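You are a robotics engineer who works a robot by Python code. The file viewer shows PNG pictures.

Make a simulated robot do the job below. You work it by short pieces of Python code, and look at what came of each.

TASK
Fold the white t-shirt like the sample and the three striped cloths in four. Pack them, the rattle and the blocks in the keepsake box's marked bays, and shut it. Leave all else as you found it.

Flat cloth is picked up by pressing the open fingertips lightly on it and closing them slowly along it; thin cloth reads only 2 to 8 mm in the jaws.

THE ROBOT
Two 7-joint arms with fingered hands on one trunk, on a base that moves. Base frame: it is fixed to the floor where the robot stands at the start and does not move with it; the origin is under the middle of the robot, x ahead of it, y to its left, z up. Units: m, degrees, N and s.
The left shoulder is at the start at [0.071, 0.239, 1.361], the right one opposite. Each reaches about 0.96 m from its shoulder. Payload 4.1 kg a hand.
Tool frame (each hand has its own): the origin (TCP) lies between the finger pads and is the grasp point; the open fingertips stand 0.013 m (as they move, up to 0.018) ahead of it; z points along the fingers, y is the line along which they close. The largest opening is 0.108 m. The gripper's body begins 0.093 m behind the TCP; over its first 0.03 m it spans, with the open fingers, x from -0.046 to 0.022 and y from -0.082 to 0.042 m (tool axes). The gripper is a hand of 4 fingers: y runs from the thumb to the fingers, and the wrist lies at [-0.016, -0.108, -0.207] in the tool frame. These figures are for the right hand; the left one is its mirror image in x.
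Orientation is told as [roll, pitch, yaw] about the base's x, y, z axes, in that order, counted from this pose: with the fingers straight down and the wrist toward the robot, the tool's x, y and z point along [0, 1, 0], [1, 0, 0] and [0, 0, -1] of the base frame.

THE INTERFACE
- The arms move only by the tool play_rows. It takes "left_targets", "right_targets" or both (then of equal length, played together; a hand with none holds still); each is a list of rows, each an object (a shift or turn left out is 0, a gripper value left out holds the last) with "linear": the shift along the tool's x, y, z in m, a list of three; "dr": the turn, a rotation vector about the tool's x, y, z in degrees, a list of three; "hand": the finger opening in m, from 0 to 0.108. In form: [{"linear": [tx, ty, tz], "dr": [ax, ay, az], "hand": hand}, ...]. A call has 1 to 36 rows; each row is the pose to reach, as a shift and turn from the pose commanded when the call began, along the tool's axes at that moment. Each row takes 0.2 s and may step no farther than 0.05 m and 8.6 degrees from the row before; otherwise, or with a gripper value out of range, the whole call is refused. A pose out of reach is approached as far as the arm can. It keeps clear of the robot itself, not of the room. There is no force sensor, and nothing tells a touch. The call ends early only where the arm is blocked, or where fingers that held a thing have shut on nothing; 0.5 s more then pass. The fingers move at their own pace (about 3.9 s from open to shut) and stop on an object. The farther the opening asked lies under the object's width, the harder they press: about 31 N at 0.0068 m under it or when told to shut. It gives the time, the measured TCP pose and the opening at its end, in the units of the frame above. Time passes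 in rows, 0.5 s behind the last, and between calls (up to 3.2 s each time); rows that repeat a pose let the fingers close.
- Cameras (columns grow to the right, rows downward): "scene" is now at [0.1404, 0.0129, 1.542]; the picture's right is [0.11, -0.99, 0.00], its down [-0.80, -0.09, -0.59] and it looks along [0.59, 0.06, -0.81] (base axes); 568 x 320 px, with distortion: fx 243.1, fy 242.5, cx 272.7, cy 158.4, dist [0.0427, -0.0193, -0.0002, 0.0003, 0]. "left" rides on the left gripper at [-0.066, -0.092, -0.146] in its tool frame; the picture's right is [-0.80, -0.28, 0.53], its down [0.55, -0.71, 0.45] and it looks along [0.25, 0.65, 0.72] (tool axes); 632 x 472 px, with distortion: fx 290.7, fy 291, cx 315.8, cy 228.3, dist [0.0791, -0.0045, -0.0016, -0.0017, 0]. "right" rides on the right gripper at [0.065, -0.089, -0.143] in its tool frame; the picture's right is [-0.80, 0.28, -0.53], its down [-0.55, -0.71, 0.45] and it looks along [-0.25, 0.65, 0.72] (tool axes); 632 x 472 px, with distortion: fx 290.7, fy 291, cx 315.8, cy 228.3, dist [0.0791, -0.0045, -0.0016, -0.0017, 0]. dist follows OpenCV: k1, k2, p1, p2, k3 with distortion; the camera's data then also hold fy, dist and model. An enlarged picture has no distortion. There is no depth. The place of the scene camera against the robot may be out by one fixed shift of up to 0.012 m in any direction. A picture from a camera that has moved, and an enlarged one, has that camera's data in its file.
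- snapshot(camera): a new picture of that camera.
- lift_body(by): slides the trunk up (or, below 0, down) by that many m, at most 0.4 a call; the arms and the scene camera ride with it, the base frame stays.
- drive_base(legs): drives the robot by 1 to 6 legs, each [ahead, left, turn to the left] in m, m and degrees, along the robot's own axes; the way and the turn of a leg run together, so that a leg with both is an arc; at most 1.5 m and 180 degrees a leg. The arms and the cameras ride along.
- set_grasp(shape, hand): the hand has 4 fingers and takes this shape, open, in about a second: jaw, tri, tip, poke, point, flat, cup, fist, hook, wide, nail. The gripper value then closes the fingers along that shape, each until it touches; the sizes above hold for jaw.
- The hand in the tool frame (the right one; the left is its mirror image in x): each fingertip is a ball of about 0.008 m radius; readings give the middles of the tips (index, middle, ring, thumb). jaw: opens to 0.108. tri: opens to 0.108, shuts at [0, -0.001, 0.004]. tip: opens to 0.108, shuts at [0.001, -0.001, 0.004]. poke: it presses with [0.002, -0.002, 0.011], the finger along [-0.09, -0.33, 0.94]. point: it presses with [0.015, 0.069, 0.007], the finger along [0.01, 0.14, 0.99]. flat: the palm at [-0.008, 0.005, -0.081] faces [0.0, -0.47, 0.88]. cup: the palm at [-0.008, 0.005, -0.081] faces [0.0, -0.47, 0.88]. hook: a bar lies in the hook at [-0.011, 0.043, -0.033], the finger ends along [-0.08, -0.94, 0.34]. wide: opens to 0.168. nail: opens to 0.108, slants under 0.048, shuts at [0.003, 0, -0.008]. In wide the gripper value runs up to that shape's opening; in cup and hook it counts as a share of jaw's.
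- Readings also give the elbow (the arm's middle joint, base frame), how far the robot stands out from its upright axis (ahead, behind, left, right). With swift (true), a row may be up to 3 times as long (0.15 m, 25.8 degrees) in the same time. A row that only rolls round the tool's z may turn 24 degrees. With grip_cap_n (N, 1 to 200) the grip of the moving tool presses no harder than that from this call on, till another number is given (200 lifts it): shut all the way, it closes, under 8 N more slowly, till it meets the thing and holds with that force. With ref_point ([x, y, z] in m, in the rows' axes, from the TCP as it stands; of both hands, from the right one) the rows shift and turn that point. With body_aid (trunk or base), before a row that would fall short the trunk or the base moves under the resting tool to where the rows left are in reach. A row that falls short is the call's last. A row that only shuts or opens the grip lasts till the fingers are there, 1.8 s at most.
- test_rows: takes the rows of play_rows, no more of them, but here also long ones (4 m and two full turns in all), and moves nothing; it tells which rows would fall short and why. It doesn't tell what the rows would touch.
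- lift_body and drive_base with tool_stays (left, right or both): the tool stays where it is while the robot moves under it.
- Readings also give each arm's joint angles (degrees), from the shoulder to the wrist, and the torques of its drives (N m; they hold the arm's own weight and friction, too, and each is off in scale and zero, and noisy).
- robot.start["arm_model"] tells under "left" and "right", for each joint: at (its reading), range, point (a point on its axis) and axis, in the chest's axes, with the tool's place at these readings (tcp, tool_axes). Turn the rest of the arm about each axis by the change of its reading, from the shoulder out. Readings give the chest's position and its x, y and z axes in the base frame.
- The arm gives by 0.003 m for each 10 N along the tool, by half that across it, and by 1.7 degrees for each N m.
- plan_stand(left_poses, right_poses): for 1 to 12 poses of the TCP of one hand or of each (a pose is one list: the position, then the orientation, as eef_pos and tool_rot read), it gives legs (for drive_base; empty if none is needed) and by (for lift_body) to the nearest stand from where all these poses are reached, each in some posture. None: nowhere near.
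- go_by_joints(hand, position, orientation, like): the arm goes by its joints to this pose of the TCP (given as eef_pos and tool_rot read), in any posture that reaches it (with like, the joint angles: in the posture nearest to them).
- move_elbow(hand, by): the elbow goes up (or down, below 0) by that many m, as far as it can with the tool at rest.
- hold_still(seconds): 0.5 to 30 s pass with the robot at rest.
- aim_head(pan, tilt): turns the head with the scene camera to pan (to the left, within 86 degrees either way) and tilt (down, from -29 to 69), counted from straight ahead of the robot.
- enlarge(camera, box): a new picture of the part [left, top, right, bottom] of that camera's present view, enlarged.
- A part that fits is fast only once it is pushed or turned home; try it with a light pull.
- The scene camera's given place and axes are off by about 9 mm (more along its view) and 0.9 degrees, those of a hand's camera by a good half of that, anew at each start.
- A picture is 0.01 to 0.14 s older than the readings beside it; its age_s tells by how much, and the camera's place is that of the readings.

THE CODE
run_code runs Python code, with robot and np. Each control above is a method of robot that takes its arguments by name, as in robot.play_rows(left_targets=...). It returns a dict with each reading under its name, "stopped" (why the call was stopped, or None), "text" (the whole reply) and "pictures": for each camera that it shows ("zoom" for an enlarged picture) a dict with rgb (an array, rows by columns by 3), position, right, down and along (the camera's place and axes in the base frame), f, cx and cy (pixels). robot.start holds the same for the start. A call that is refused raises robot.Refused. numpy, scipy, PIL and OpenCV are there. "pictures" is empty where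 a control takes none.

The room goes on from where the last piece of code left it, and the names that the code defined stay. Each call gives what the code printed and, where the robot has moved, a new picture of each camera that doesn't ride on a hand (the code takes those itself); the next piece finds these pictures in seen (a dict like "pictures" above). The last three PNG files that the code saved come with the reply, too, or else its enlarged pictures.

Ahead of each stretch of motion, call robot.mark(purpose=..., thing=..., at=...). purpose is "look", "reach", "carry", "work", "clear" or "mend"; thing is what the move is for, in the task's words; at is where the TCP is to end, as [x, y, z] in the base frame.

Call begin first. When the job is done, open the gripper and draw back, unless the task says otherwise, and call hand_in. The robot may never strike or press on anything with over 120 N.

Request:
begin()

```text
The code runs in /workdir/runs/start0.
clock: 0.0
left_eef_pos: [0.4787, 0.4762, 1.2225]
left_tool_rot: [-0.1, 0.0, 0.0]
left_grip_width: 0.1076
left_shape: jaw
left_fingertips: [[-0.009, 0.0609, 0.0043], [0.0103, 0.0602, 0.0035], [0.0284, 0.0621, -0.0001], [0.0069, -0.061, 0.0026]]
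left_joint angles: [2.1, 69.1, 21.9, 134.8, 67.2, -92.0, 34.8]
left_joint torques: [7.77, 16.74, 7.3, 0.99, -1.17, 0.57, 0.07]
left_elbow: [0.108, 0.601, 1.236]
right_eef_pos: [0.3372, 0.0189, 0.9784]
right_tool_rot: [-0.1, 0.1, -0.1]
right_grip_width: 0.1079
right_shape: jaw
right_fingertips: [[0.0087, 0.0614, 0.0035], [-0.0101, 0.0618, 0.0039], [-0.028, 0.0614, -0.0003], [-0.0069, -0.0607, 0.0015]]
right_joint angles: [-8.6, -5.1, -63.1, 127.6, -41.4, -101.6, 40.1]
right_joint torques: [3.37, -8.81, -1.76, 6.75, -1.29, 0.7, 0.02]
right_elbow: [0.03, -0.177, 0.984]
trunk travel left (down, up): [-0.867, 0.073]
robot x, y, heading: [0.0006, 0.0001, 0.1]
stands out: [0.56, 0.29, 0.69, 0.3]
chest position: [0.0022, 0.0031, 1.3604]
chest axes: [[1.0, 0.0, -0.0016], [0.0, 1.0, -0.0022], [0.0016, 0.0022, 1.0]]
head pan, tilt: [6.2, 53.5]
at 0 s; pictures: scene
```

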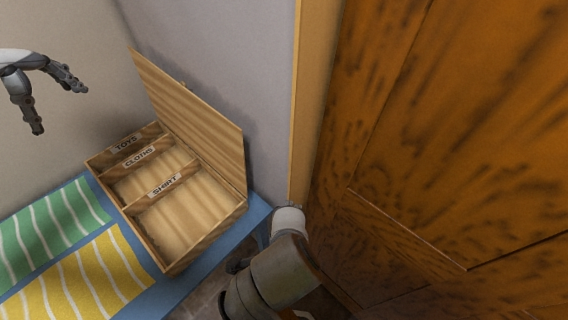

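```python
import json
s=robot.start
print(s.keys())
print(json.dumps(s['arm_model'],default=str))
print({k:(v if k!='rgb' else v.shape) for k,v in s['pictures']['scene'].items()})
from PIL import Image
for c in ['left','right']:
    r=robot.snapshot(camera=c)
    p=r['pictures'][c]
    Image.fromarray(p['rgb']).save(f'{c}.png')
    print({k:(v if k!='rgb' else v.shape) for k,v in p.items()})
print([m for m in dir(robot) if not m.startswith('_')])
```

```text
dict_keys(['stopped', 'text', 'clock', 'left_eef_pos', 'left_tool_rot', 'left_grip_width', 'left_shape', 'left_fingertips', 'left_joint angles', 'left_joint torques', 'left_elbow', 'right_eef_pos', 'right_tool_rot', 'right_grip_width', 'right_shape', 'right_fingertips', 'right_joint angles', 'right_joint torques', 'right_elbow', 'trunk travel left (down, up)', 'robot x, y, heading', 'stands out', 'chest position', 'chest axes', 'head pan, tilt', 'pictures', 'arm_model'])
{"left": {"at": [2.11, 69.07, 21.94, 134.81, 67.22, -92.0, 34.81], "range": [[-66.0, 170.0], [-23.0, 147.0], [-147.0, 147.0], [2.0, 144.0], [-164.0, 164.0], [-115.0, 115.0], [-172.0, 172.0]], "point": [[0.0678, 0.1626, 0.0008], [0.0686, 0.2362, 0.001], [0.0712, 0.3436, -0.0398], [0.1064, 0.5979, -0.1227], [0.1941, 0.5612, -0.067], [0.3659, 0.4863, 0.0727], [0.3991, 0.4864, 0.0289]], "axis": [[0.0005, -0.9547, -0.2977], [0.9993, -0.0109, 0.0368], [-0.0233, -0.9347, 0.3546], [0.4016, -0.3336, -0.8529], [-0.6331, 0.5718, -0.5217], [-0.4547, -0.8202, -0.3472], [-0.604, -0.0025, 0.797]], "slides": [false, false, false, false, false, false, false], "tcp": [0.4747, 0.4707, -0.134], "tool_axes": [[-0.0003, 1.0, 0.0029], [1.0, 0.0003, 0.0028], [0.0028, 0.0029, -1.0]]}, "right": {"at": [-8.58, -5.11, -63.08, 127.6, -41.42, -101.56, 40.13], "range": [[-66.0, 170.0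], [-23.0, 147.0], [-147.0, 147.0], [2.0, 144.0], [-164.0, 164.0], [-115.0, 115.0], [-172.0, 172.0]], "point": [[0.0678, -0.1687, 0.0], [0.0645, -0.2422, 0.0001], [0.0489, -0.2314, -0.1132], [0.028, -0.1788, -0.377], [0.0847, -0.0933, -0.3367], [0.2254, -0.0019, -0.1739], [0.2585, -0.0019, -0.2177]], "axis": [[-0.0005, -0.956, 0.2934], [-0.9891, 0.0437, 0.1409], [-0.1363, 0.0943, -0.9862], [0.8563, -0.4893, -0.1652], [0.4778, 0.6294, 0.6128], [0.5126, -0.7663, 0.3873], [0.6032, 0.0004, -0.7976]], "slides": [false, false, false, false, false, false, false], "tcp": [0.334, 0.0145, -0.3806], "tool_axes": [[0.002, 1.0, 0.0019], [1.0, -0.002, 0.0017], [0.0017, 0.0019, -1.0]]}}
{'position': array([0.1404, 0.0129, 1.542 ]), 'right': array([ 0.1072, -0.9942,  0.0021]), 'down': array([-0.8005, -0.0876, -0.5929]), 'along': array([ 0.5897,  0.0619, -0.8053]), 'f': 243.1, 'cx': 272.7, 'cy': 158.4, 'fy': 242.5, 'dist': array([ 0.0427, -0.0193, -0.0002,  0.0003,  0.    ]), 'model': 'radial', 'age_s': 0.035, 'rgb': (320, 568, 3)}
{'position': array([0.3872, 0.4115, 1.3686]), 'right': array([-0.2818, -0.7993, -0.5307]), 'down': array([-0.7057,  0.5474, -0.4499]), 'along': array([ 0.6502,  0.2477, -0.7183]), 'f': 290.7, 'cx': 315.8, 'cy': 228.3, 'fy': 291.0, 'dist': array([ 0.0791, -0.0045, -0.0016, -0.0017,  0.    ]), 'model': 'radial', 'age_s': 0.021, 'rgb': (472, 632, 3)}
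{'position': array([0.248 , 0.0844, 1.1219]), 'right': array([ 0.282 , -0.7963,  0.5351]), 'down': array([-0.7062, -0.5499, -0.446 ]), 'along': array([ 0.6494, -0.2521, -0.7174]), 'f': 290.7, 'cx': 315.8, 'cy': 228.3, 'fy': 291.0, 'dist': array([ 0.0791, -0.0045, -0.0016, -0.0017,  0.    ]), 'model': 'radial', 'age_s': 0.016, 'rgb': (472, 632, 3)}
['Refused', 'start']
at 0 s; pictures: left.png, right.png
```

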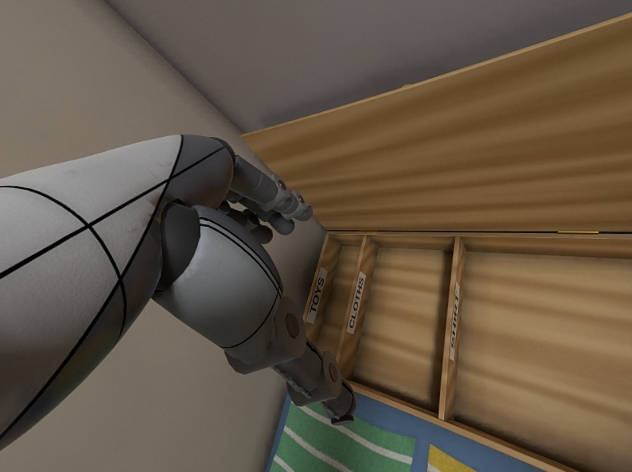

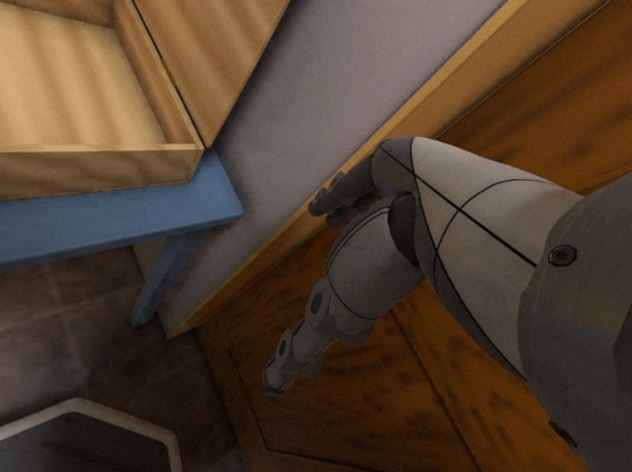

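```python
import cv2, pickle
pics={}
def snap(c,name=None,scale=None):
    p=robot.snapshot(camera=c)['pictures'][c]
    if name:
        pics[name]=p
        im=Image.fromarray(p['rgb'])
        if scale: im=im.resize((int(im.width*scale),int(im.height*scale)),Image.LANCZOS)
        im.save(name+'.png')
    return p
pics['s0']=s['pictures']['scene']
robot.mark(purpose='look',thing='table with the cloths and the t-shirt',at=[0.4787,0.4762,1.2225])
r=robot.aim_head(pan=75,tilt=48)
print(r['text'])
p=snap('scene','s1',2)
```

```text
clock: 1.8
left_eef_pos: [0.4791, 0.4764, 1.2222]
left_tool_rot: [-0.1, 0.1, 0.0]
left_grip_width: 0.1076
left_shape: jaw
left_fingertips: [[-0.009, 0.0609, 0.0043], [0.0103, 0.0602, 0.0035], [0.0284, 0.0621, -0.0001], [0.0069, -0.061, 0.0026]]
left_joint angles: [2.2, 69.1, 21.8, 134.7, 67.3, -92.0, 34.8]
left_joint torques: [8.15, 16.55, 7.23, 1.38, -1.2, 0.61, 0.09]
left_elbow: [0.109, 0.601, 1.236]
right_eef_pos: [0.3373, 0.0188, 0.9787]
right_tool_rot: [-0.2, 0.1, -0.1]
right_grip_width: 0.1079
right_shape: jaw
right_fingertips: [[0.0087, 0.0614, 0.0035], [-0.0101, 0.0618, 0.0039], [-0.028, 0.0614, -0.0003], [-0.0069, -0.0607, 0.0015]]
right_joint angles: [-8.5, -5.2, -63.0, 127.6, -41.4, -101.7, 40.0]
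right_joint torques: [3.32, -8.74, -1.88, 6.76, -1.26, 0.72, 0.01]
right_elbow: [0.03, -0.176, 0.984]
trunk travel left (down, up): [-0.867, 0.073]
robot x, y, heading: [0.0006, 0.0001, 0.1]
stands out: [0.56, 0.29, 0.69, 0.3]
chest position: [0.0022, 0.0031, 1.3604]
chest axes: [[1.0, 0.0, -0.0016], [0.0, 1.0, -0.0023], [0.0016, 0.0023, 1.0]]
head pan, tilt: [75.0, 48.1]
at 2 s; pictures: scene, s1.png
```

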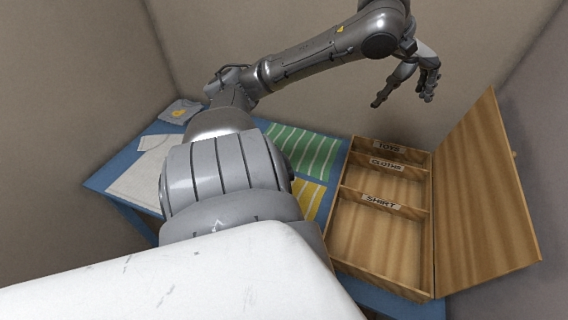

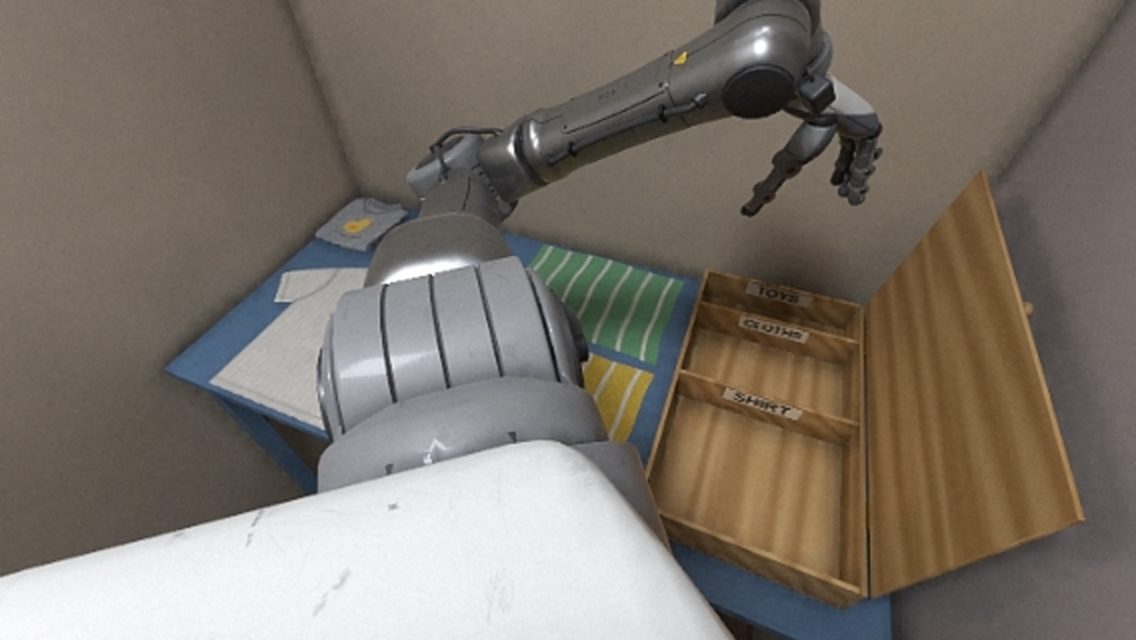

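```python
def Kof(p):
    return np.array([[p['f'],0,p['cx']],[0,p.get('fy',p['f']),p['cy']],[0,0,1.]])
def Dof(p):
    d=p.get('dist',None)
    return np.zeros(5) if d is None else np.array(d,float)
def Rof(p):
    R=np.array([p['right'],p['down'],p['along']],float).T
    u,_,vt=np.linalg.svd(R); return u@vt
def ray(p,uv):
    n=cv2.undistortPoints(np.array(uv,float).reshape(-1,1,2),Kof(p),Dof(p)).reshape(-1,2)
    d=np.c_[n,np.ones(len(n))]@Rof(p).T
    d/=np.linalg.norm(d,axis=1,keepdims=True)
    return d if np.ndim(uv)>1 else d[0]
def onz(p,uv,z):
    d=ray(p,uv); o=np.array(p['position'])
    if d.ndim==1: return o+d*(z-o[2])/d[2]
    return o+d*((z-o[2])/d[:,2])[:,None]
def proj(p,X):
    X=np.array(X,float); one=X.ndim==1
    Xc=(X.reshape(-1,3)-p['position'])@Rof(p)
    uv,_=cv2.projectPoints(Xc.reshape(-1,1,3),np.zeros(3),np.zeros(3),Kof(p),Dof(p))
    uv=uv.reshape(-1,2)
    return uv[0] if one else uv
def tri(obs):
    A=np.zeros((3,3));b=np.zeros(3)
    for p,uv in obs:
        d=ray(p,uv);M=np.eye(3)-np.outer(d,d);A+=M;b+=M@p['position']
    X=np.linalg.solve(A,b)
    return X,[np.round(proj(p,X)-uv,1) for p,uv in obs]
np.set_printoptions(precision=4,suppress=True)
pics['l0']=snap('left');pics['r0']=snap('right')
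print('table corner',tri([(pics['s0'],(273,209)),(pics['r0'],(243,212))]))
print('box hinge near corner top',tri([(pics['s0'],(247,201)),(pics['r0'],(204,149)),(pics['s1'],(434,298))]))
print('box far hinge corner',tri([(pics['s0'],(158,120)),(pics['l0'],(327,231)),(pics['s1'],(433,152))]))
Image.fromarray(pics['s0']['rgb']).resize((568*3,320*3),Image.LANCZOS).save('s0.png')
```

```text
table corner (array([0.4818, 0.0609, 0.8027]), [array([-4.2, -1.8]), array([7.4, 8.8])])
box hinge near corner top (array([0.4631, 0.1324, 0.8943]), [array([-3.3, -3.7]), array([10.5,  1.1]), array([-5.5,  3.7])])
box far hinge corner (array([0.8279, 0.5632, 0.8424]), [array([-1.5, -6.5]), array([2.7, 0.9]), array([-4.7,  3.6])])
at 2 s; pictures: s0.png
```

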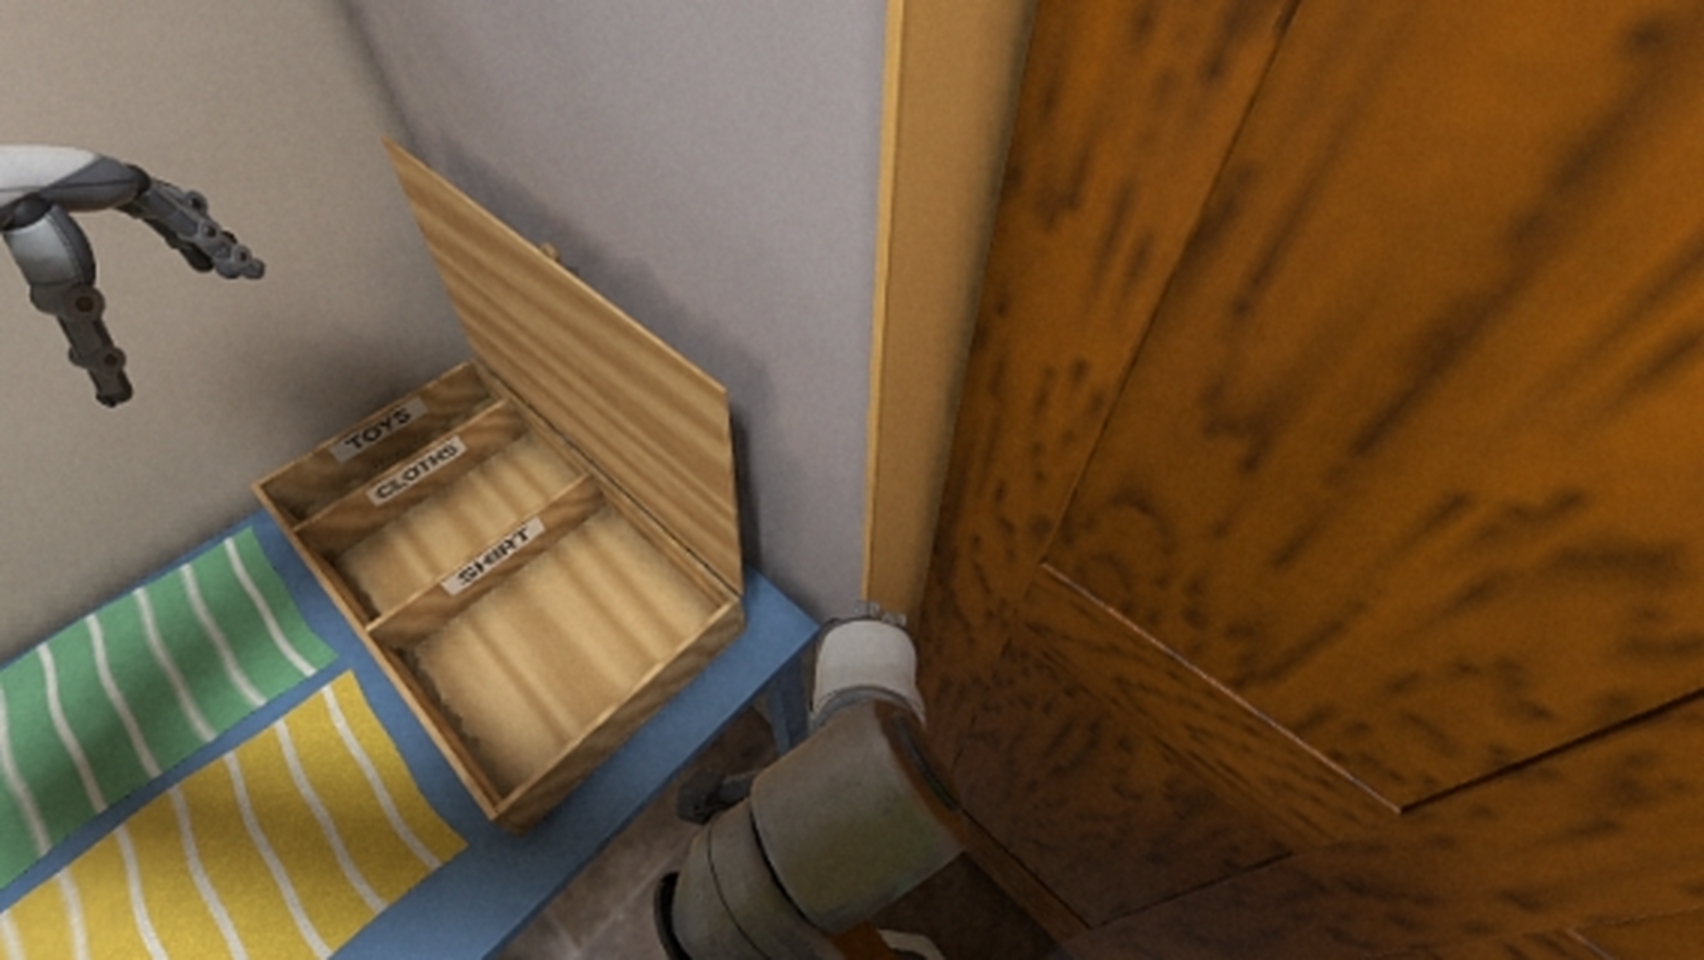

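```python
for z in (0.72,0.76,0.80):
    print(z)
    print(' near right corner s0',onz(pics['s0'],(273,209),z),' r0',onz(pics['r0'],(243,212),z))
    print(' near edge s0',onz(pics['s0'],(162,319),z),' r0',onz(pics['r0'],(0,263),z))
    print(' near left corner s1',onz(pics['s1'],(82.5,184.5),z))
    print(' far left corner s1',onz(pics['s1'],(180,98),z))
    print(' far edge s1',onz(pics['s1'],(350,139),z), onz(pics['s0'],(0,221),z))
    print(' green corner',onz(pics['s0'],(112.5,219),z),onz(pics['s1'],(328,181.5),z),onz(pics['l0'],(415,437),z))
    print(' green far corner',onz(pics['s0'],(83,176),z),onz(pics['s1'],(342,140),z),onz(pics['l0'],(291,401),z))
r=robot.enlarge(camera='scene',box=[70,80,230,220])
Image.fromarray(r['pictures']['zoom']['rgb']).save('z.png')
print({k:(v if k!='rgb' else v.shape) for k,v in r['pictures']['zoom'].items()})
```

```text
0.72
 near right corner s0 [0.5148 0.0505 0.72  ]  r0 [0.549  0.0726 0.72  ]
 near edge s0 [0.155 0.323 0.72 ]  r0 [0.3363 0.2339 0.72  ]
 near left corner s1 [-0.5245  0.8759  0.72  ]
 far left corner s1 [-0.1309  1.4097  0.72  ]
 far edge s1 [0.6679 0.8366 0.72  ] [0.3719 0.9839 0.72  ]
 green corner [0.4192 0.6045 0.72  ] [0.4595 0.625  0.72  ] [0.4254 0.6067 0.72  ]
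 green far corner [0.5763 0.8046 0.72  ] [0.6272 0.8403 0.72  ] [0.5705 0.8486 0.72  ]
0.76
 near right corner s0 [0.4966 0.0486 0.76  ]  r0 [0.5191 0.0737 0.76  ]
 near edge s0 [0.1543 0.3079 0.76  ]  r0 [0.3275 0.219  0.76  ]
 near left corner s1 [-0.4956  0.8383  0.76  ]
 far left corner s1 [-0.1209  1.3465  0.76  ]
 far edge s1 [0.6395 0.8009 0.76  ] [0.3606 0.9367 0.76  ]
 green corner [0.4056 0.5757 0.76  ] [0.4411 0.5995 0.76  ] [0.4231 0.5947 0.76  ]
 green far corner [0.5551 0.7661 0.76  ] [0.6007 0.8045 0.76  ] [0.5592 0.8217 0.76  ]
0.8
 near right corner s0 [0.4784 0.0468 0.8   ]  r0 [0.4892 0.0749 0.8   ]
 near edge s0 [0.1536 0.2928 0.8   ]  r0 [0.3188 0.2042 0.8   ]
 near left corner s1 [-0.4666  0.8007  0.8   ]
 far left corner s1 [-0.1109  1.2832  0.8   ]
 far edge s1 [0.611  0.7652 0.8   ] [0.3494 0.8894 0.8   ]
 green corner [0.392  0.5469 0.8   ] [0.4227 0.574  0.8   ] [0.4208 0.5826 0.8   ]
 green far corner [0.5338 0.7275 0.8   ] [0.5742 0.7686 0.8   ] [0.5479 0.7948 0.8   ]
{'position': array([0.0772, 0.0955, 1.5507]), 'right': array([ 0.9658, -0.2593, -0.001 ]), 'down': array([-0.1941, -0.7204, -0.6659]), 'along': array([ 0.1719,  0.6433, -0.7461]), 'f': 555.6, 'cx': 559.8, 'cy': 178.4, 'age_s': 0.04, 'rgb': (319, 568, 3)}
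at 2 s; pictures: z.png
```

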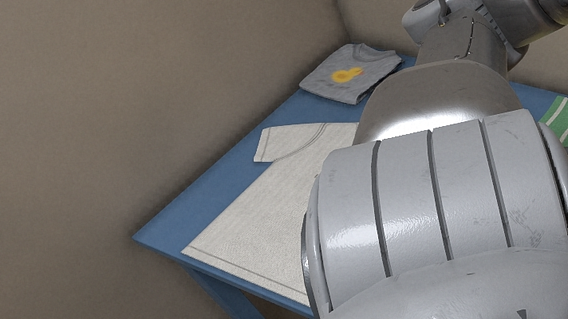

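```python
th=np.radians(51.7); A=np.array([np.cos(th),np.sin(th),0]); L=np.array([-np.sin(th),np.cos(th),0])
def tf(X): X=np.array(X); return np.array([X@A,X@L,X[2]])
for uv in [(168,335),(195,328),(135,325),(238,450)]:
    print(uv,tf(onz(pics['r0'],uv,0)))
for z in (0.2,0.3):
  for uv in [(78,398),(175,433),(0,425)]:
    print('base',uv,onz(pics['r0'],uv,z))
print(tf(onz(pics['s1'],(82.5,184.5),.77)),tf(onz(pics['s1'],(180,98),.77)),tf(onz(pics['s0'],(273,209),.77)),tf(onz(pics['s0'],(162,319),.77)))
```

```text
(168, 335) [ 0.3332 -0.3756  0.    ]
(195, 328) [ 0.3176 -0.4568  0.    ]
(135, 325) [ 0.4039 -0.3029  0.    ]
(238, 450) [-0.0815 -0.454   0.    ]
base (78, 398) [0.2789 0.1211 0.2   ]
base (175, 433) [ 0.2808 -0.1024  0.2   ]
base (0, 425) [0.2087 0.201  0.2   ]
base (78, 398) [0.2756 0.1171 0.3   ]
base (175, 433) [ 0.2773 -0.0822  0.3   ]
base (0, 425) [0.213  0.1884 0.3   ]
[0.3479 0.897  0.77  ] [0.9709 0.9176 0.77  ] [ 0.3428 -0.3563  0.77  ] [0.3342 0.0676 0.77  ]
at 2 s; pictures: none, as the robot has not moved
```

```python
def leg_to(dx,dy,dth):
    # constant-twist leg that ends dx,dy (robot axes at the start) away
    t=np.radians(dth)
    if abs(t)<1e-4: return [dx,dy,dth]
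    V=np.array([[np.sin(t)/t,-(1-np.cos(t))/t],[(1-np.cos(t))/t,np.sin(t)/t]])
    v=np.linalg.solve(V,[dx,dy]); return [float(v[0]),float(v[1]),dth]
d=0.15*L
robot.mark(purpose='look',thing='table with the t-shirt, cloths and toys',at=[float(x) for x in (d+0.337*A+0.019*L+[0,0,0.978])])
r=robot.drive_base(legs=[leg_to(d[0],d[1],51.6)])
print(r['text'])
r=robot.aim_head(pan=8,tilt=52)
p=snap('scene','s2',3)
```

```text
clock: 4.7
left_eef_pos: [-0.1948, 0.7621, 1.2231]
left_tool_rot: [-0.1, 0.1, 51.9]
left_grip_width: 0.1076
left_shape: jaw
left_fingertips: [[-0.009, 0.0609, 0.0043], [0.0103, 0.0602, 0.0035], [0.0284, 0.0621, -0.0001], [0.0069, -0.061, 0.0026]]
left_joint angles: [2.2, 69.1, 21.8, 134.8, 67.3, -92.0, 34.9]
left_joint torques: [7.75, 16.15, 7.3, 0.52, -1.17, 0.66, 0.01]
left_elbow: [-0.523, 0.549, 1.237]
right_eef_pos: [0.0773, 0.3685, 0.9781]
right_tool_rot: [-0.2, 0.2, 51.7]
right_grip_width: 0.1079
right_shape: jaw
right_fingertips: [[0.0087, 0.0614, 0.0035], [-0.0101, 0.0618, 0.0039], [-0.028, 0.0614, -0.0003], [-0.0069, -0.0607, 0.0015]]
right_joint angles: [-8.5, -5.1, -63.0, 127.6, -41.4, -101.6, 40.1]
right_joint torques: [2.87, -9.39, -2.04, 6.28, -1.34, 0.67, 0.06]
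right_elbow: [0.04, 0.006, 0.984]
trunk travel left (down, up): [-0.867, 0.073]
robot x, y, heading: [-0.1189, 0.0893, 51.8]
stands out: [0.56, 0.29, 0.68, 0.3]
chest position: [-0.1173, 0.0952, 1.3604]
chest axes: [[0.6176, 0.7865, -0.002], [-0.7865, 0.6176, -0.0015], [0.0001, 0.0025, 1.0]]
head pan, tilt: [75.0, 48.1]
at 6 s; pictures: scene, s2.png
```

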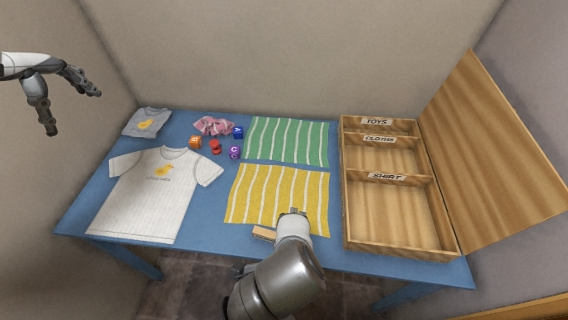

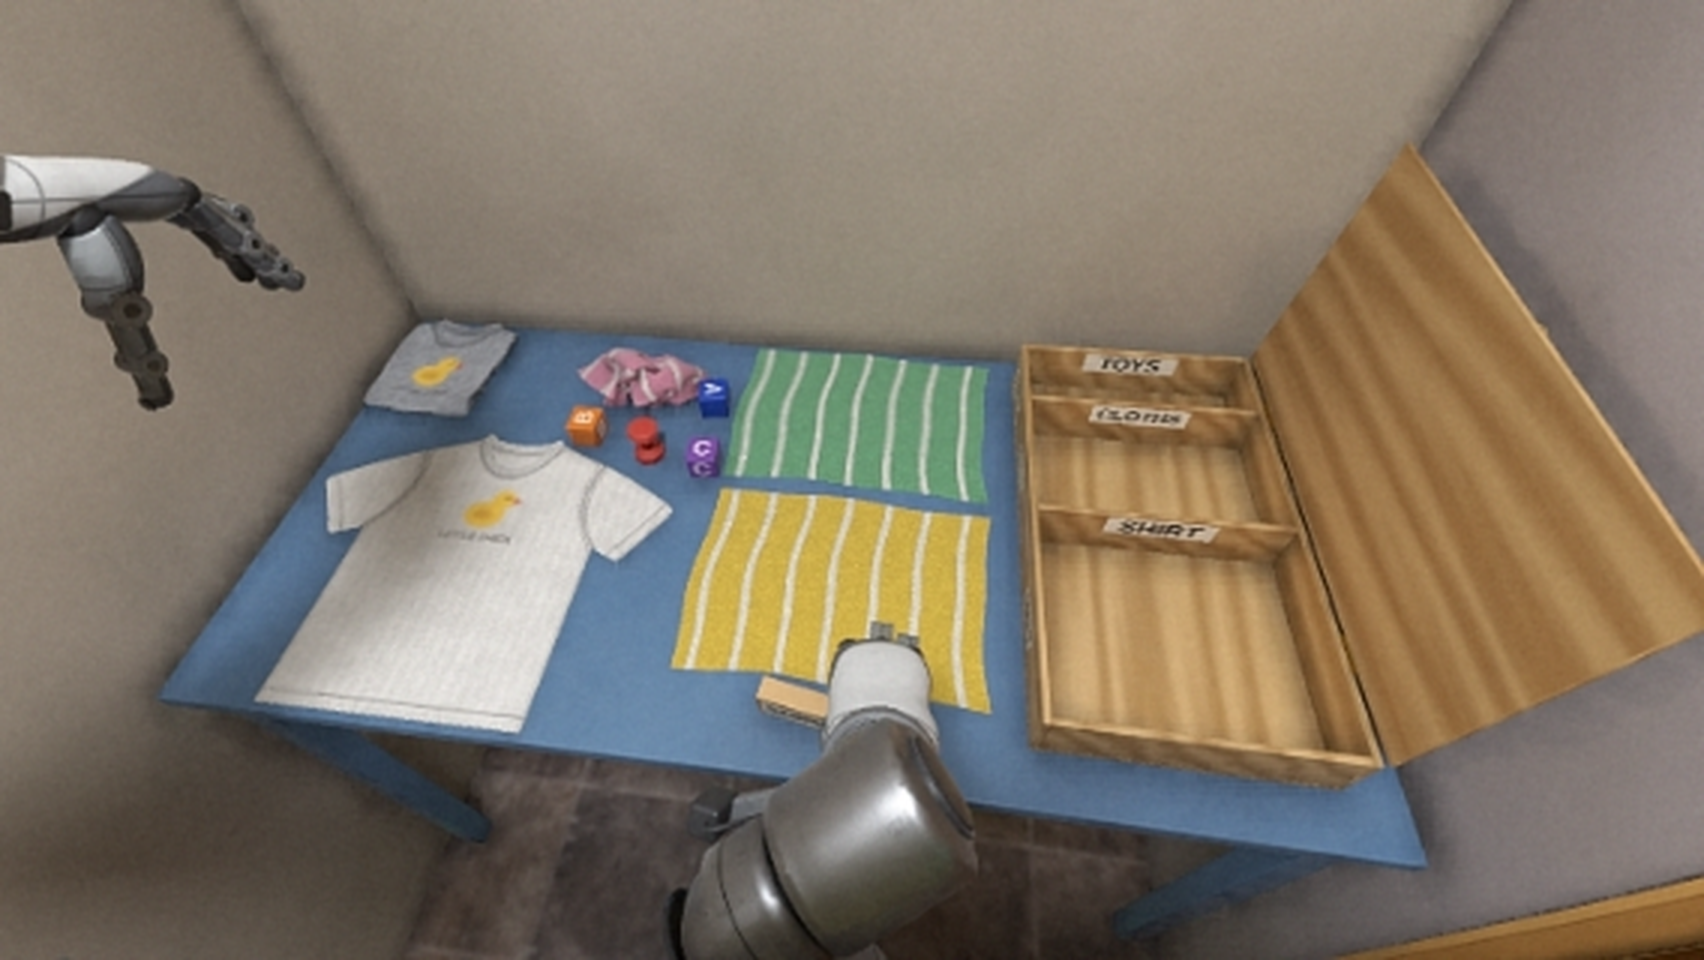

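```python
def zoom(c,box,name,scale=2):
    p=robot.enlarge(camera=c,box=[int(b) for b in box])['pictures']['zoom']
    pics[name]=p
    im=Image.fromarray(p['rgb']); im=im.resize((int(im.width*scale),int(im.height*scale)),Image.LANCZOS); im.save(name+'.png')
    return p
zoom('scene',[105,95,195,145],'z_sample')
zoom('scene',[175,105,270,165],'z_toys')
zoom('scene',[50,135,250,255],'z_shirt')
for k in ['z_sample','z_toys','z_shirt']: print({a:(v if a!='rgb' else v.shape) for a,v in pics[k].items()})
```

```text
{'position': array([-0.0421,  0.2135,  1.5445]), 'right': array([ 0.8647, -0.5022,  0.002 ]), 'down': array([-0.3948, -0.6823, -0.6153]), 'along': array([ 0.3104,  0.5313, -0.7883]), 'f': 1552.2, 'cx': 1058.0, 'cy': 403.1, 'age_s': 0.013, 'rgb': (319, 568, 3)}
{'position': array([-0.0421,  0.2135,  1.5445]), 'right': array([ 0.8647, -0.5022,  0.002 ]), 'down': array([-0.3948, -0.6823, -0.6153]), 'along': array([ 0.3104,  0.5313, -0.7883]), 'f': 1292.4, 'cx': 549.4, 'cy': 284.0, 'age_s': 0.013, 'rgb': (319, 568, 3)}
{'position': array([-0.0421,  0.2135,  1.5445]), 'right': array([ 0.8647, -0.5022,  0.002 ]), 'down': array([-0.3948, -0.6823, -0.6153]), 'along': array([ 0.3104,  0.5313, -0.7883]), 'f': 648.0, 'cx': 604.7, 'cy': 62.4, 'age_s': 0.013, 'rgb': (319, 568, 3)}
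at 6 s; pictures: z_sample.png, z_toys.png, z_shirt.png
```

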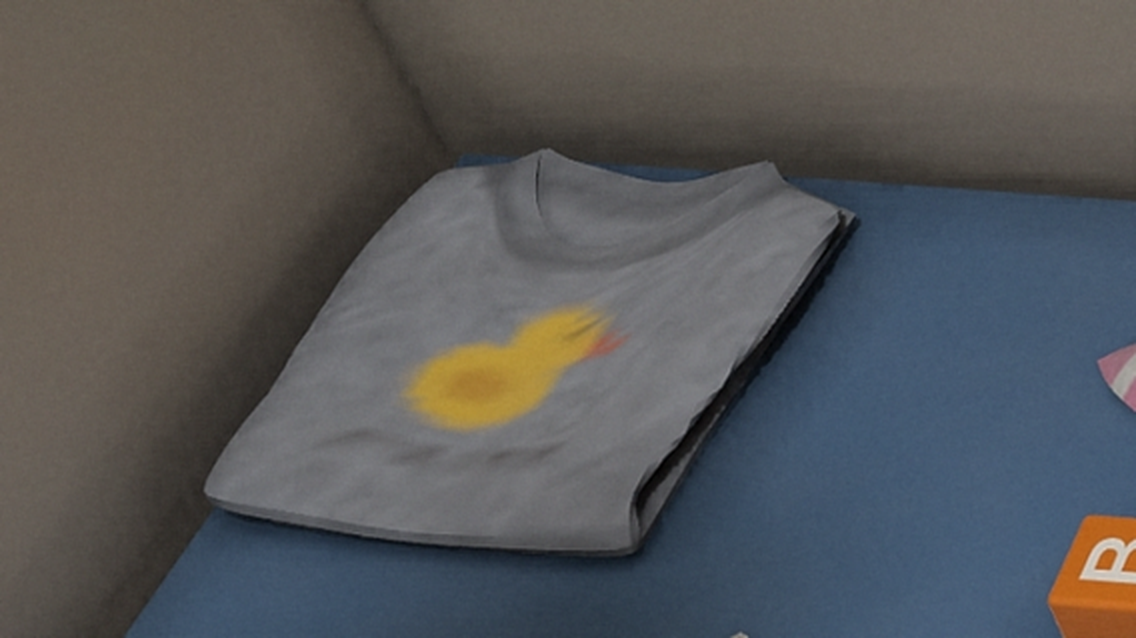

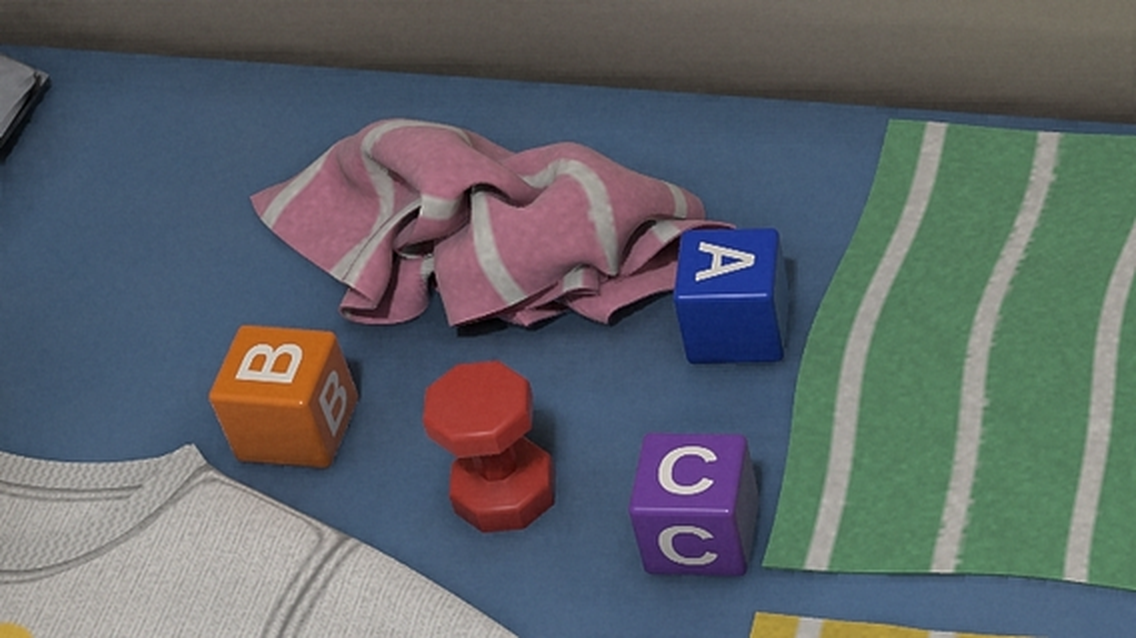

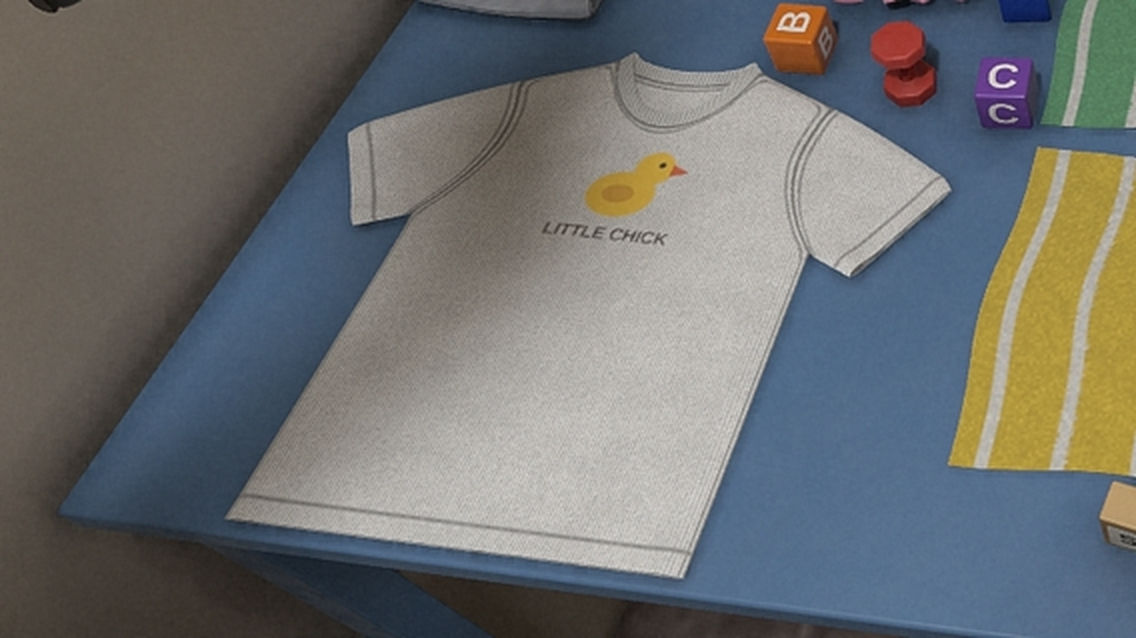

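```python
snap('left','l1',2);snap('right','r1',2)
zoom('scene',[235,205,330,260],'z_brush')
print(r['text'])
```

```text
clock: 6.5
left_eef_pos: [-0.1959, 0.7624, 1.2226]
left_tool_rot: [-0.2, 0.1, 51.9]
left_grip_width: 0.1076
left_shape: jaw
left_fingertips: [[-0.009, 0.0609, 0.0043], [0.0103, 0.0602, 0.0035], [0.0284, 0.0621, -0.0001], [0.0069, -0.061, 0.0026]]
left_joint angles: [2.2, 69.1, 21.9, 134.8, 67.3, -92.0, 34.8]
left_joint torques: [8.25, 16.88, 7.1, 1.45, -1.2, 0.62, 0.11]
left_elbow: [-0.523, 0.548, 1.236]
right_eef_pos: [0.0762, 0.3686, 0.9782]
right_tool_rot: [-0.2, 0.1, 51.7]
right_grip_width: 0.1079
right_shape: jaw
right_fingertips: [[0.0087, 0.0614, 0.0035], [-0.0101, 0.0618, 0.0039], [-0.028, 0.0614, -0.0003], [-0.0069, -0.0607, 0.0015]]
right_joint angles: [-8.6, -5.2, -63.1, 127.6, -41.4, -101.6, 40.1]
right_joint torques: [3.29, -8.85, -1.59, 6.8, -1.29, 0.68, 0.01]
right_elbow: [0.04, 0.006, 0.984]
trunk travel left (down, up): [-0.867, 0.073]
robot x, y, heading: [-0.1188, 0.0893, 51.7]
stands out: [0.56, 0.29, 0.69, 0.3]
chest position: [-0.1184, 0.0955, 1.3604]
chest axes: [[0.618, 0.7862, -0.0016], [-0.7862, 0.618, -0.0023], [-0.0008, 0.0027, 1.0]]
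head pan, tilt: [8.0, 51.9]
at 6 s; pictures: l1.png, r1.png, z_brush.png
```

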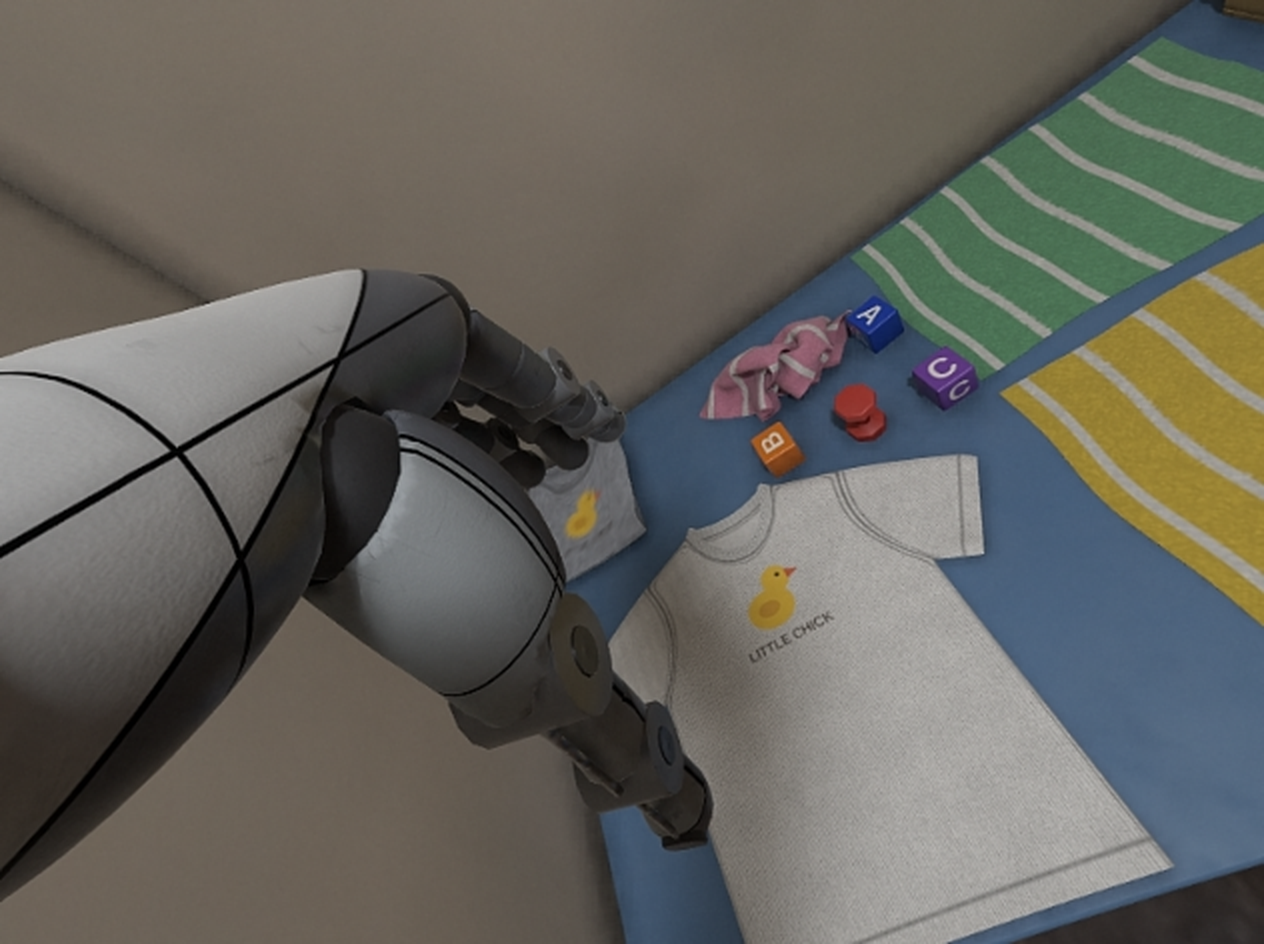

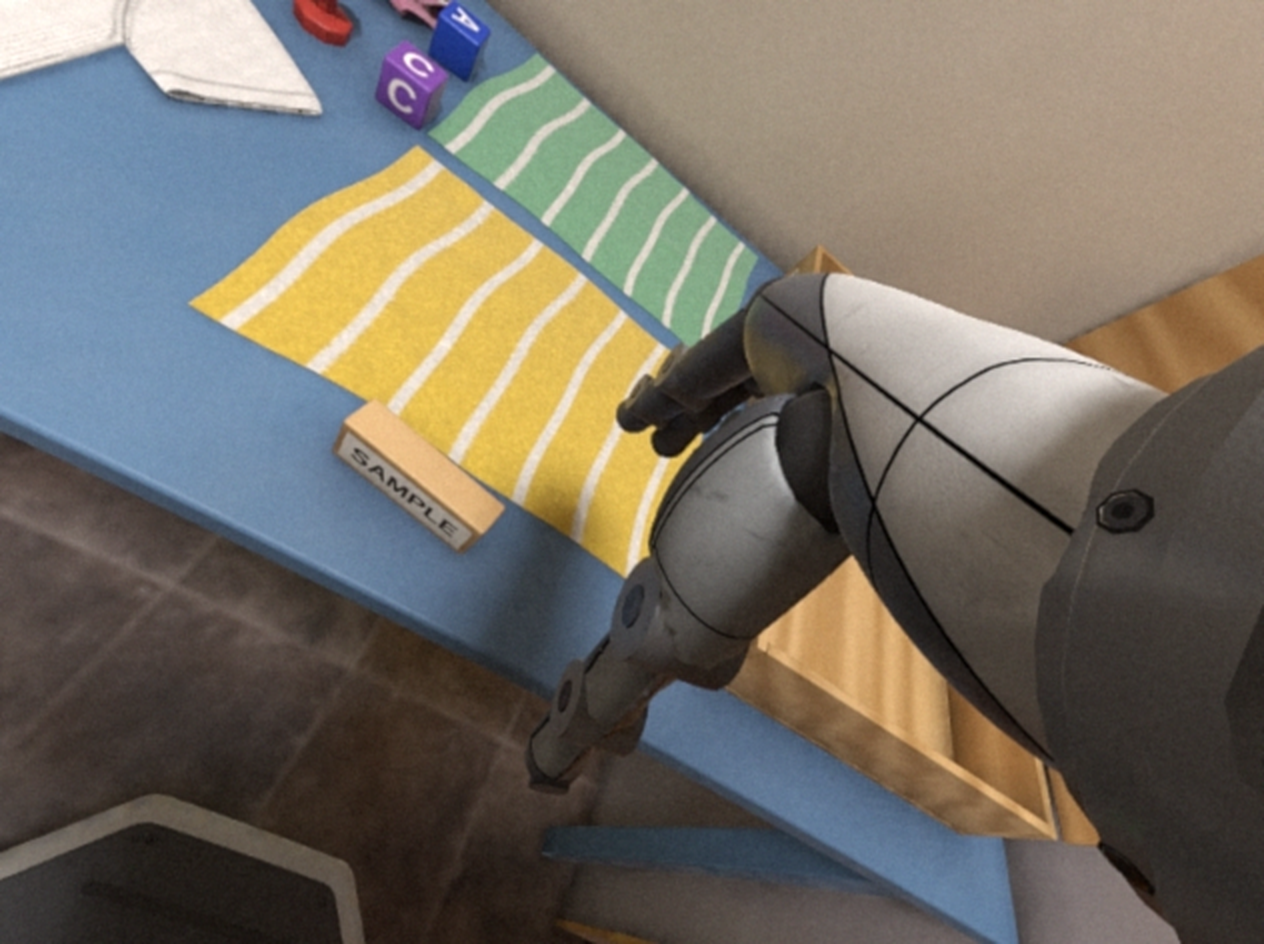

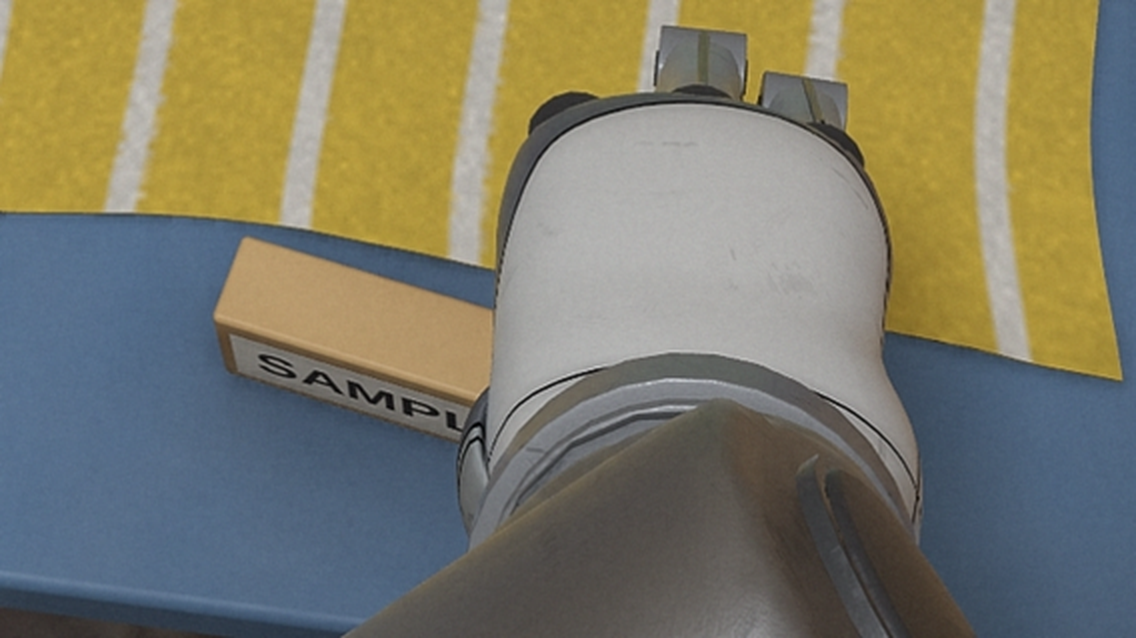

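```python
from scipy.spatial.transform import Rotation as Rot, Slerp
from scipy.optimize import least_squares
TH=51.7
RT=Rot.from_euler('z',TH,degrees=True).as_matrix()   # table frame -> base frame
def t2b(X): return np.array(X,float)@RT.T
def b2t(X): return np.array(X,float)@RT
def ortho(p,z,ar=(0.28,1.05),lr=(-0.45,0.98),res=0.001):
    a=np.arange(ar[1],ar[0],-res); l=np.arange(lr[1],lr[0],-res)
    LL,AA=np.meshgrid(l,a)
    X=t2b(np.c_[AA.ravel(),LL.ravel(),np.full(AA.size,z)])
    Xc=(X-p['position'])@Rof(p)
    zz=np.maximum(Xc[:,2],1e-3); x=Xc[:,0]/zz; y=Xc[:,1]/zz; r2=x*x+y*y
    k1,k2,p1,p2,k3=Dof(p); f=1+k1*r2+k2*r2*r2
    xd=x*f+2*p1*x*y+p2*(r2+2*x*x); yd=y*f+p1*(r2+2*y*y)+2*p2*x*y
    K=Kof(p); u=K[0,0]*xd+K[0,2]; v=K[1,1]*yd+K[1,2]
    bad=(Xc[:,2]<0.01)|((r2>2.6)&(k1!=0)); u[bad]=-10; v[bad]=-10
    return cv2.remap(p['rgb'],u.reshape(AA.shape).astype(np.float32),v.reshape(AA.shape).astype(np.float32),cv2.INTER_CUBIC)
def grid(im,ar,lr,res,step=0.05):
    im=im.copy(); ov=im.copy()
    for a in np.arange(np.ceil(ar[0]/step)*step,ar[1],step):
        y=int(round((ar[1]-a)/res)); cv2.line(ov,(0,y),(im.shape[1],y),(0,255,255),1)
    for l in np.arange(np.ceil(lr[0]/step)*step,lr[1],step):
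        x=int(round((lr[1]-l)/res)); cv2.line(ov,(x,0),(x,im.shape[0]),(0,255,255),1)
    im=cv2.addWeighted(ov,0.35,im,0.65,0)
    for a in np.arange(np.ceil(ar[0]/step)*step,ar[1],step):
        y=int(round((ar[1]-a)/res)); cv2.putText(im,f'{a:.2f}',(2,y-2),0,0.4,(255,255,255),1,cv2.LINE_AA)
    for l in np.arange(np.ceil(lr[0]/step)*step,lr[1],step):
        x=int(round((lr[1]-l)/res)); cv2.putText(im,f'{l:.2f}',(x+2,12),0,0.4,(255,255,255),1,cv2.LINE_AA)
    return im
def show_ortho(p,z,name,ar=(0.28,1.05),lr=(-0.45,0.98),res=0.001,step=0.05):
    Image.fromarray(grid(ortho(p,z,ar,lr,res),ar,lr,res,step)).save(name+'.png')
def px(uv,s): return (np.array(uv,float)+0.5)/s-0.5
C={ 'yFL':dict(s2=px((721,488),3),l1=px((1000,393),2),r1=px((417,146),2)),
 'gNL':dict(s2=px((723,475),3),l1=px((981,379),2),r1=px((428,133),2)),
 'gFL':dict(s2=px((759,349),3),l1=px((848,257),2),r1=px((535,53),2)),
 'gFR':dict(s2=px((989,368),3),l1=px((1162,38),2),r1=px((758,254),2)),
 'slv1':dict(s2=px((672,511),3),l1=px((976,455),2),r1=px((323,114),2)),
 'slv2':dict(s2=px((616,561),3),l1=px((985,553),2),r1=px((165,94),2)),
 'yNL':dict(s2=px((671,667),3),r1=px((189,303),2)),
 'hemR':dict(s2=px((520,731),3),l1=px((1173,867),2))}
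for k,v in C.items():
    X,e=tri([(pics[n],uv) for n,uv in v.items()]); print(k,b2t(X),e)
    if 'l1' in v and 'r1' in v:
        X,e=tri([(pics[n],v[n]) for n in ('l1','r1')]); print('   hands',b2t(X),e)
for n in ['s2','l1','r1']: show_ortho(pics[n],0.77,'o_'+n)
```

```text
yFL [0.7029 0.3832 0.7803] [array([-2., -2.]), array([2.2, 2.8]), array([4.8, 4.8])]
   hands [0.7023 0.388  0.7871] [array([-0.4,  2.6]), array([ 3.1, -0.6])]
gNL [0.7255 0.3857 0.781 ] [array([-2. , -2.3]), array([2.4, 3.1]), array([4.7, 4.9])]
   hands [0.7255 0.3906 0.7878] [array([-0.4,  2.8]), array([ 3.2, -0.7])]
gFL [0.9803 0.3879 0.7771] [array([-2., -2.]), array([1.6, 3.8]), array([4.9, 3.5])]
   hands [0.9783 0.3933 0.7838] [array([-0.6,  3.7]), array([ 3.8, -1.1])]
gFR [0.9756 0.0382 0.7811] [array([-2.8, -0.8]), array([-3. ,  4.8]), array([6.3, 3.5])]
   hands [0.9563 0.0552 0.7958] [array([-3.2,  6.9]), array([ 4.5, -1.2])]
slv1 [0.6581 0.4364 0.7813] [array([-1.9, -2.3]), array([2.8, 2.7]), array([4.6, 5.6])]
   hands [0.6591 0.4407 0.7875] [array([-0.2,  2.1]), array([ 2.8, -0.4])]
slv2 [0.5756 0.4851 0.7817] [array([-2.3, -2.5]), array([3.6, 1.9]), array([5.6, 7.9])]
   hands [0.577  0.4897 0.7886] [array([0. , 1.3]), array([ 2.1, -0.1])]
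yNL [0.4085 0.3506 0.8668] [array([-0.9,  0.6]), array([4.7, 0.4])]
hemR [0.3635 0.5232 0.747 ] [array([-0.5,  0.5]), array([-0.4, -1.8])]
at 6 s; pictures: o_s2.png, o_l1.png, o_r1.png
```

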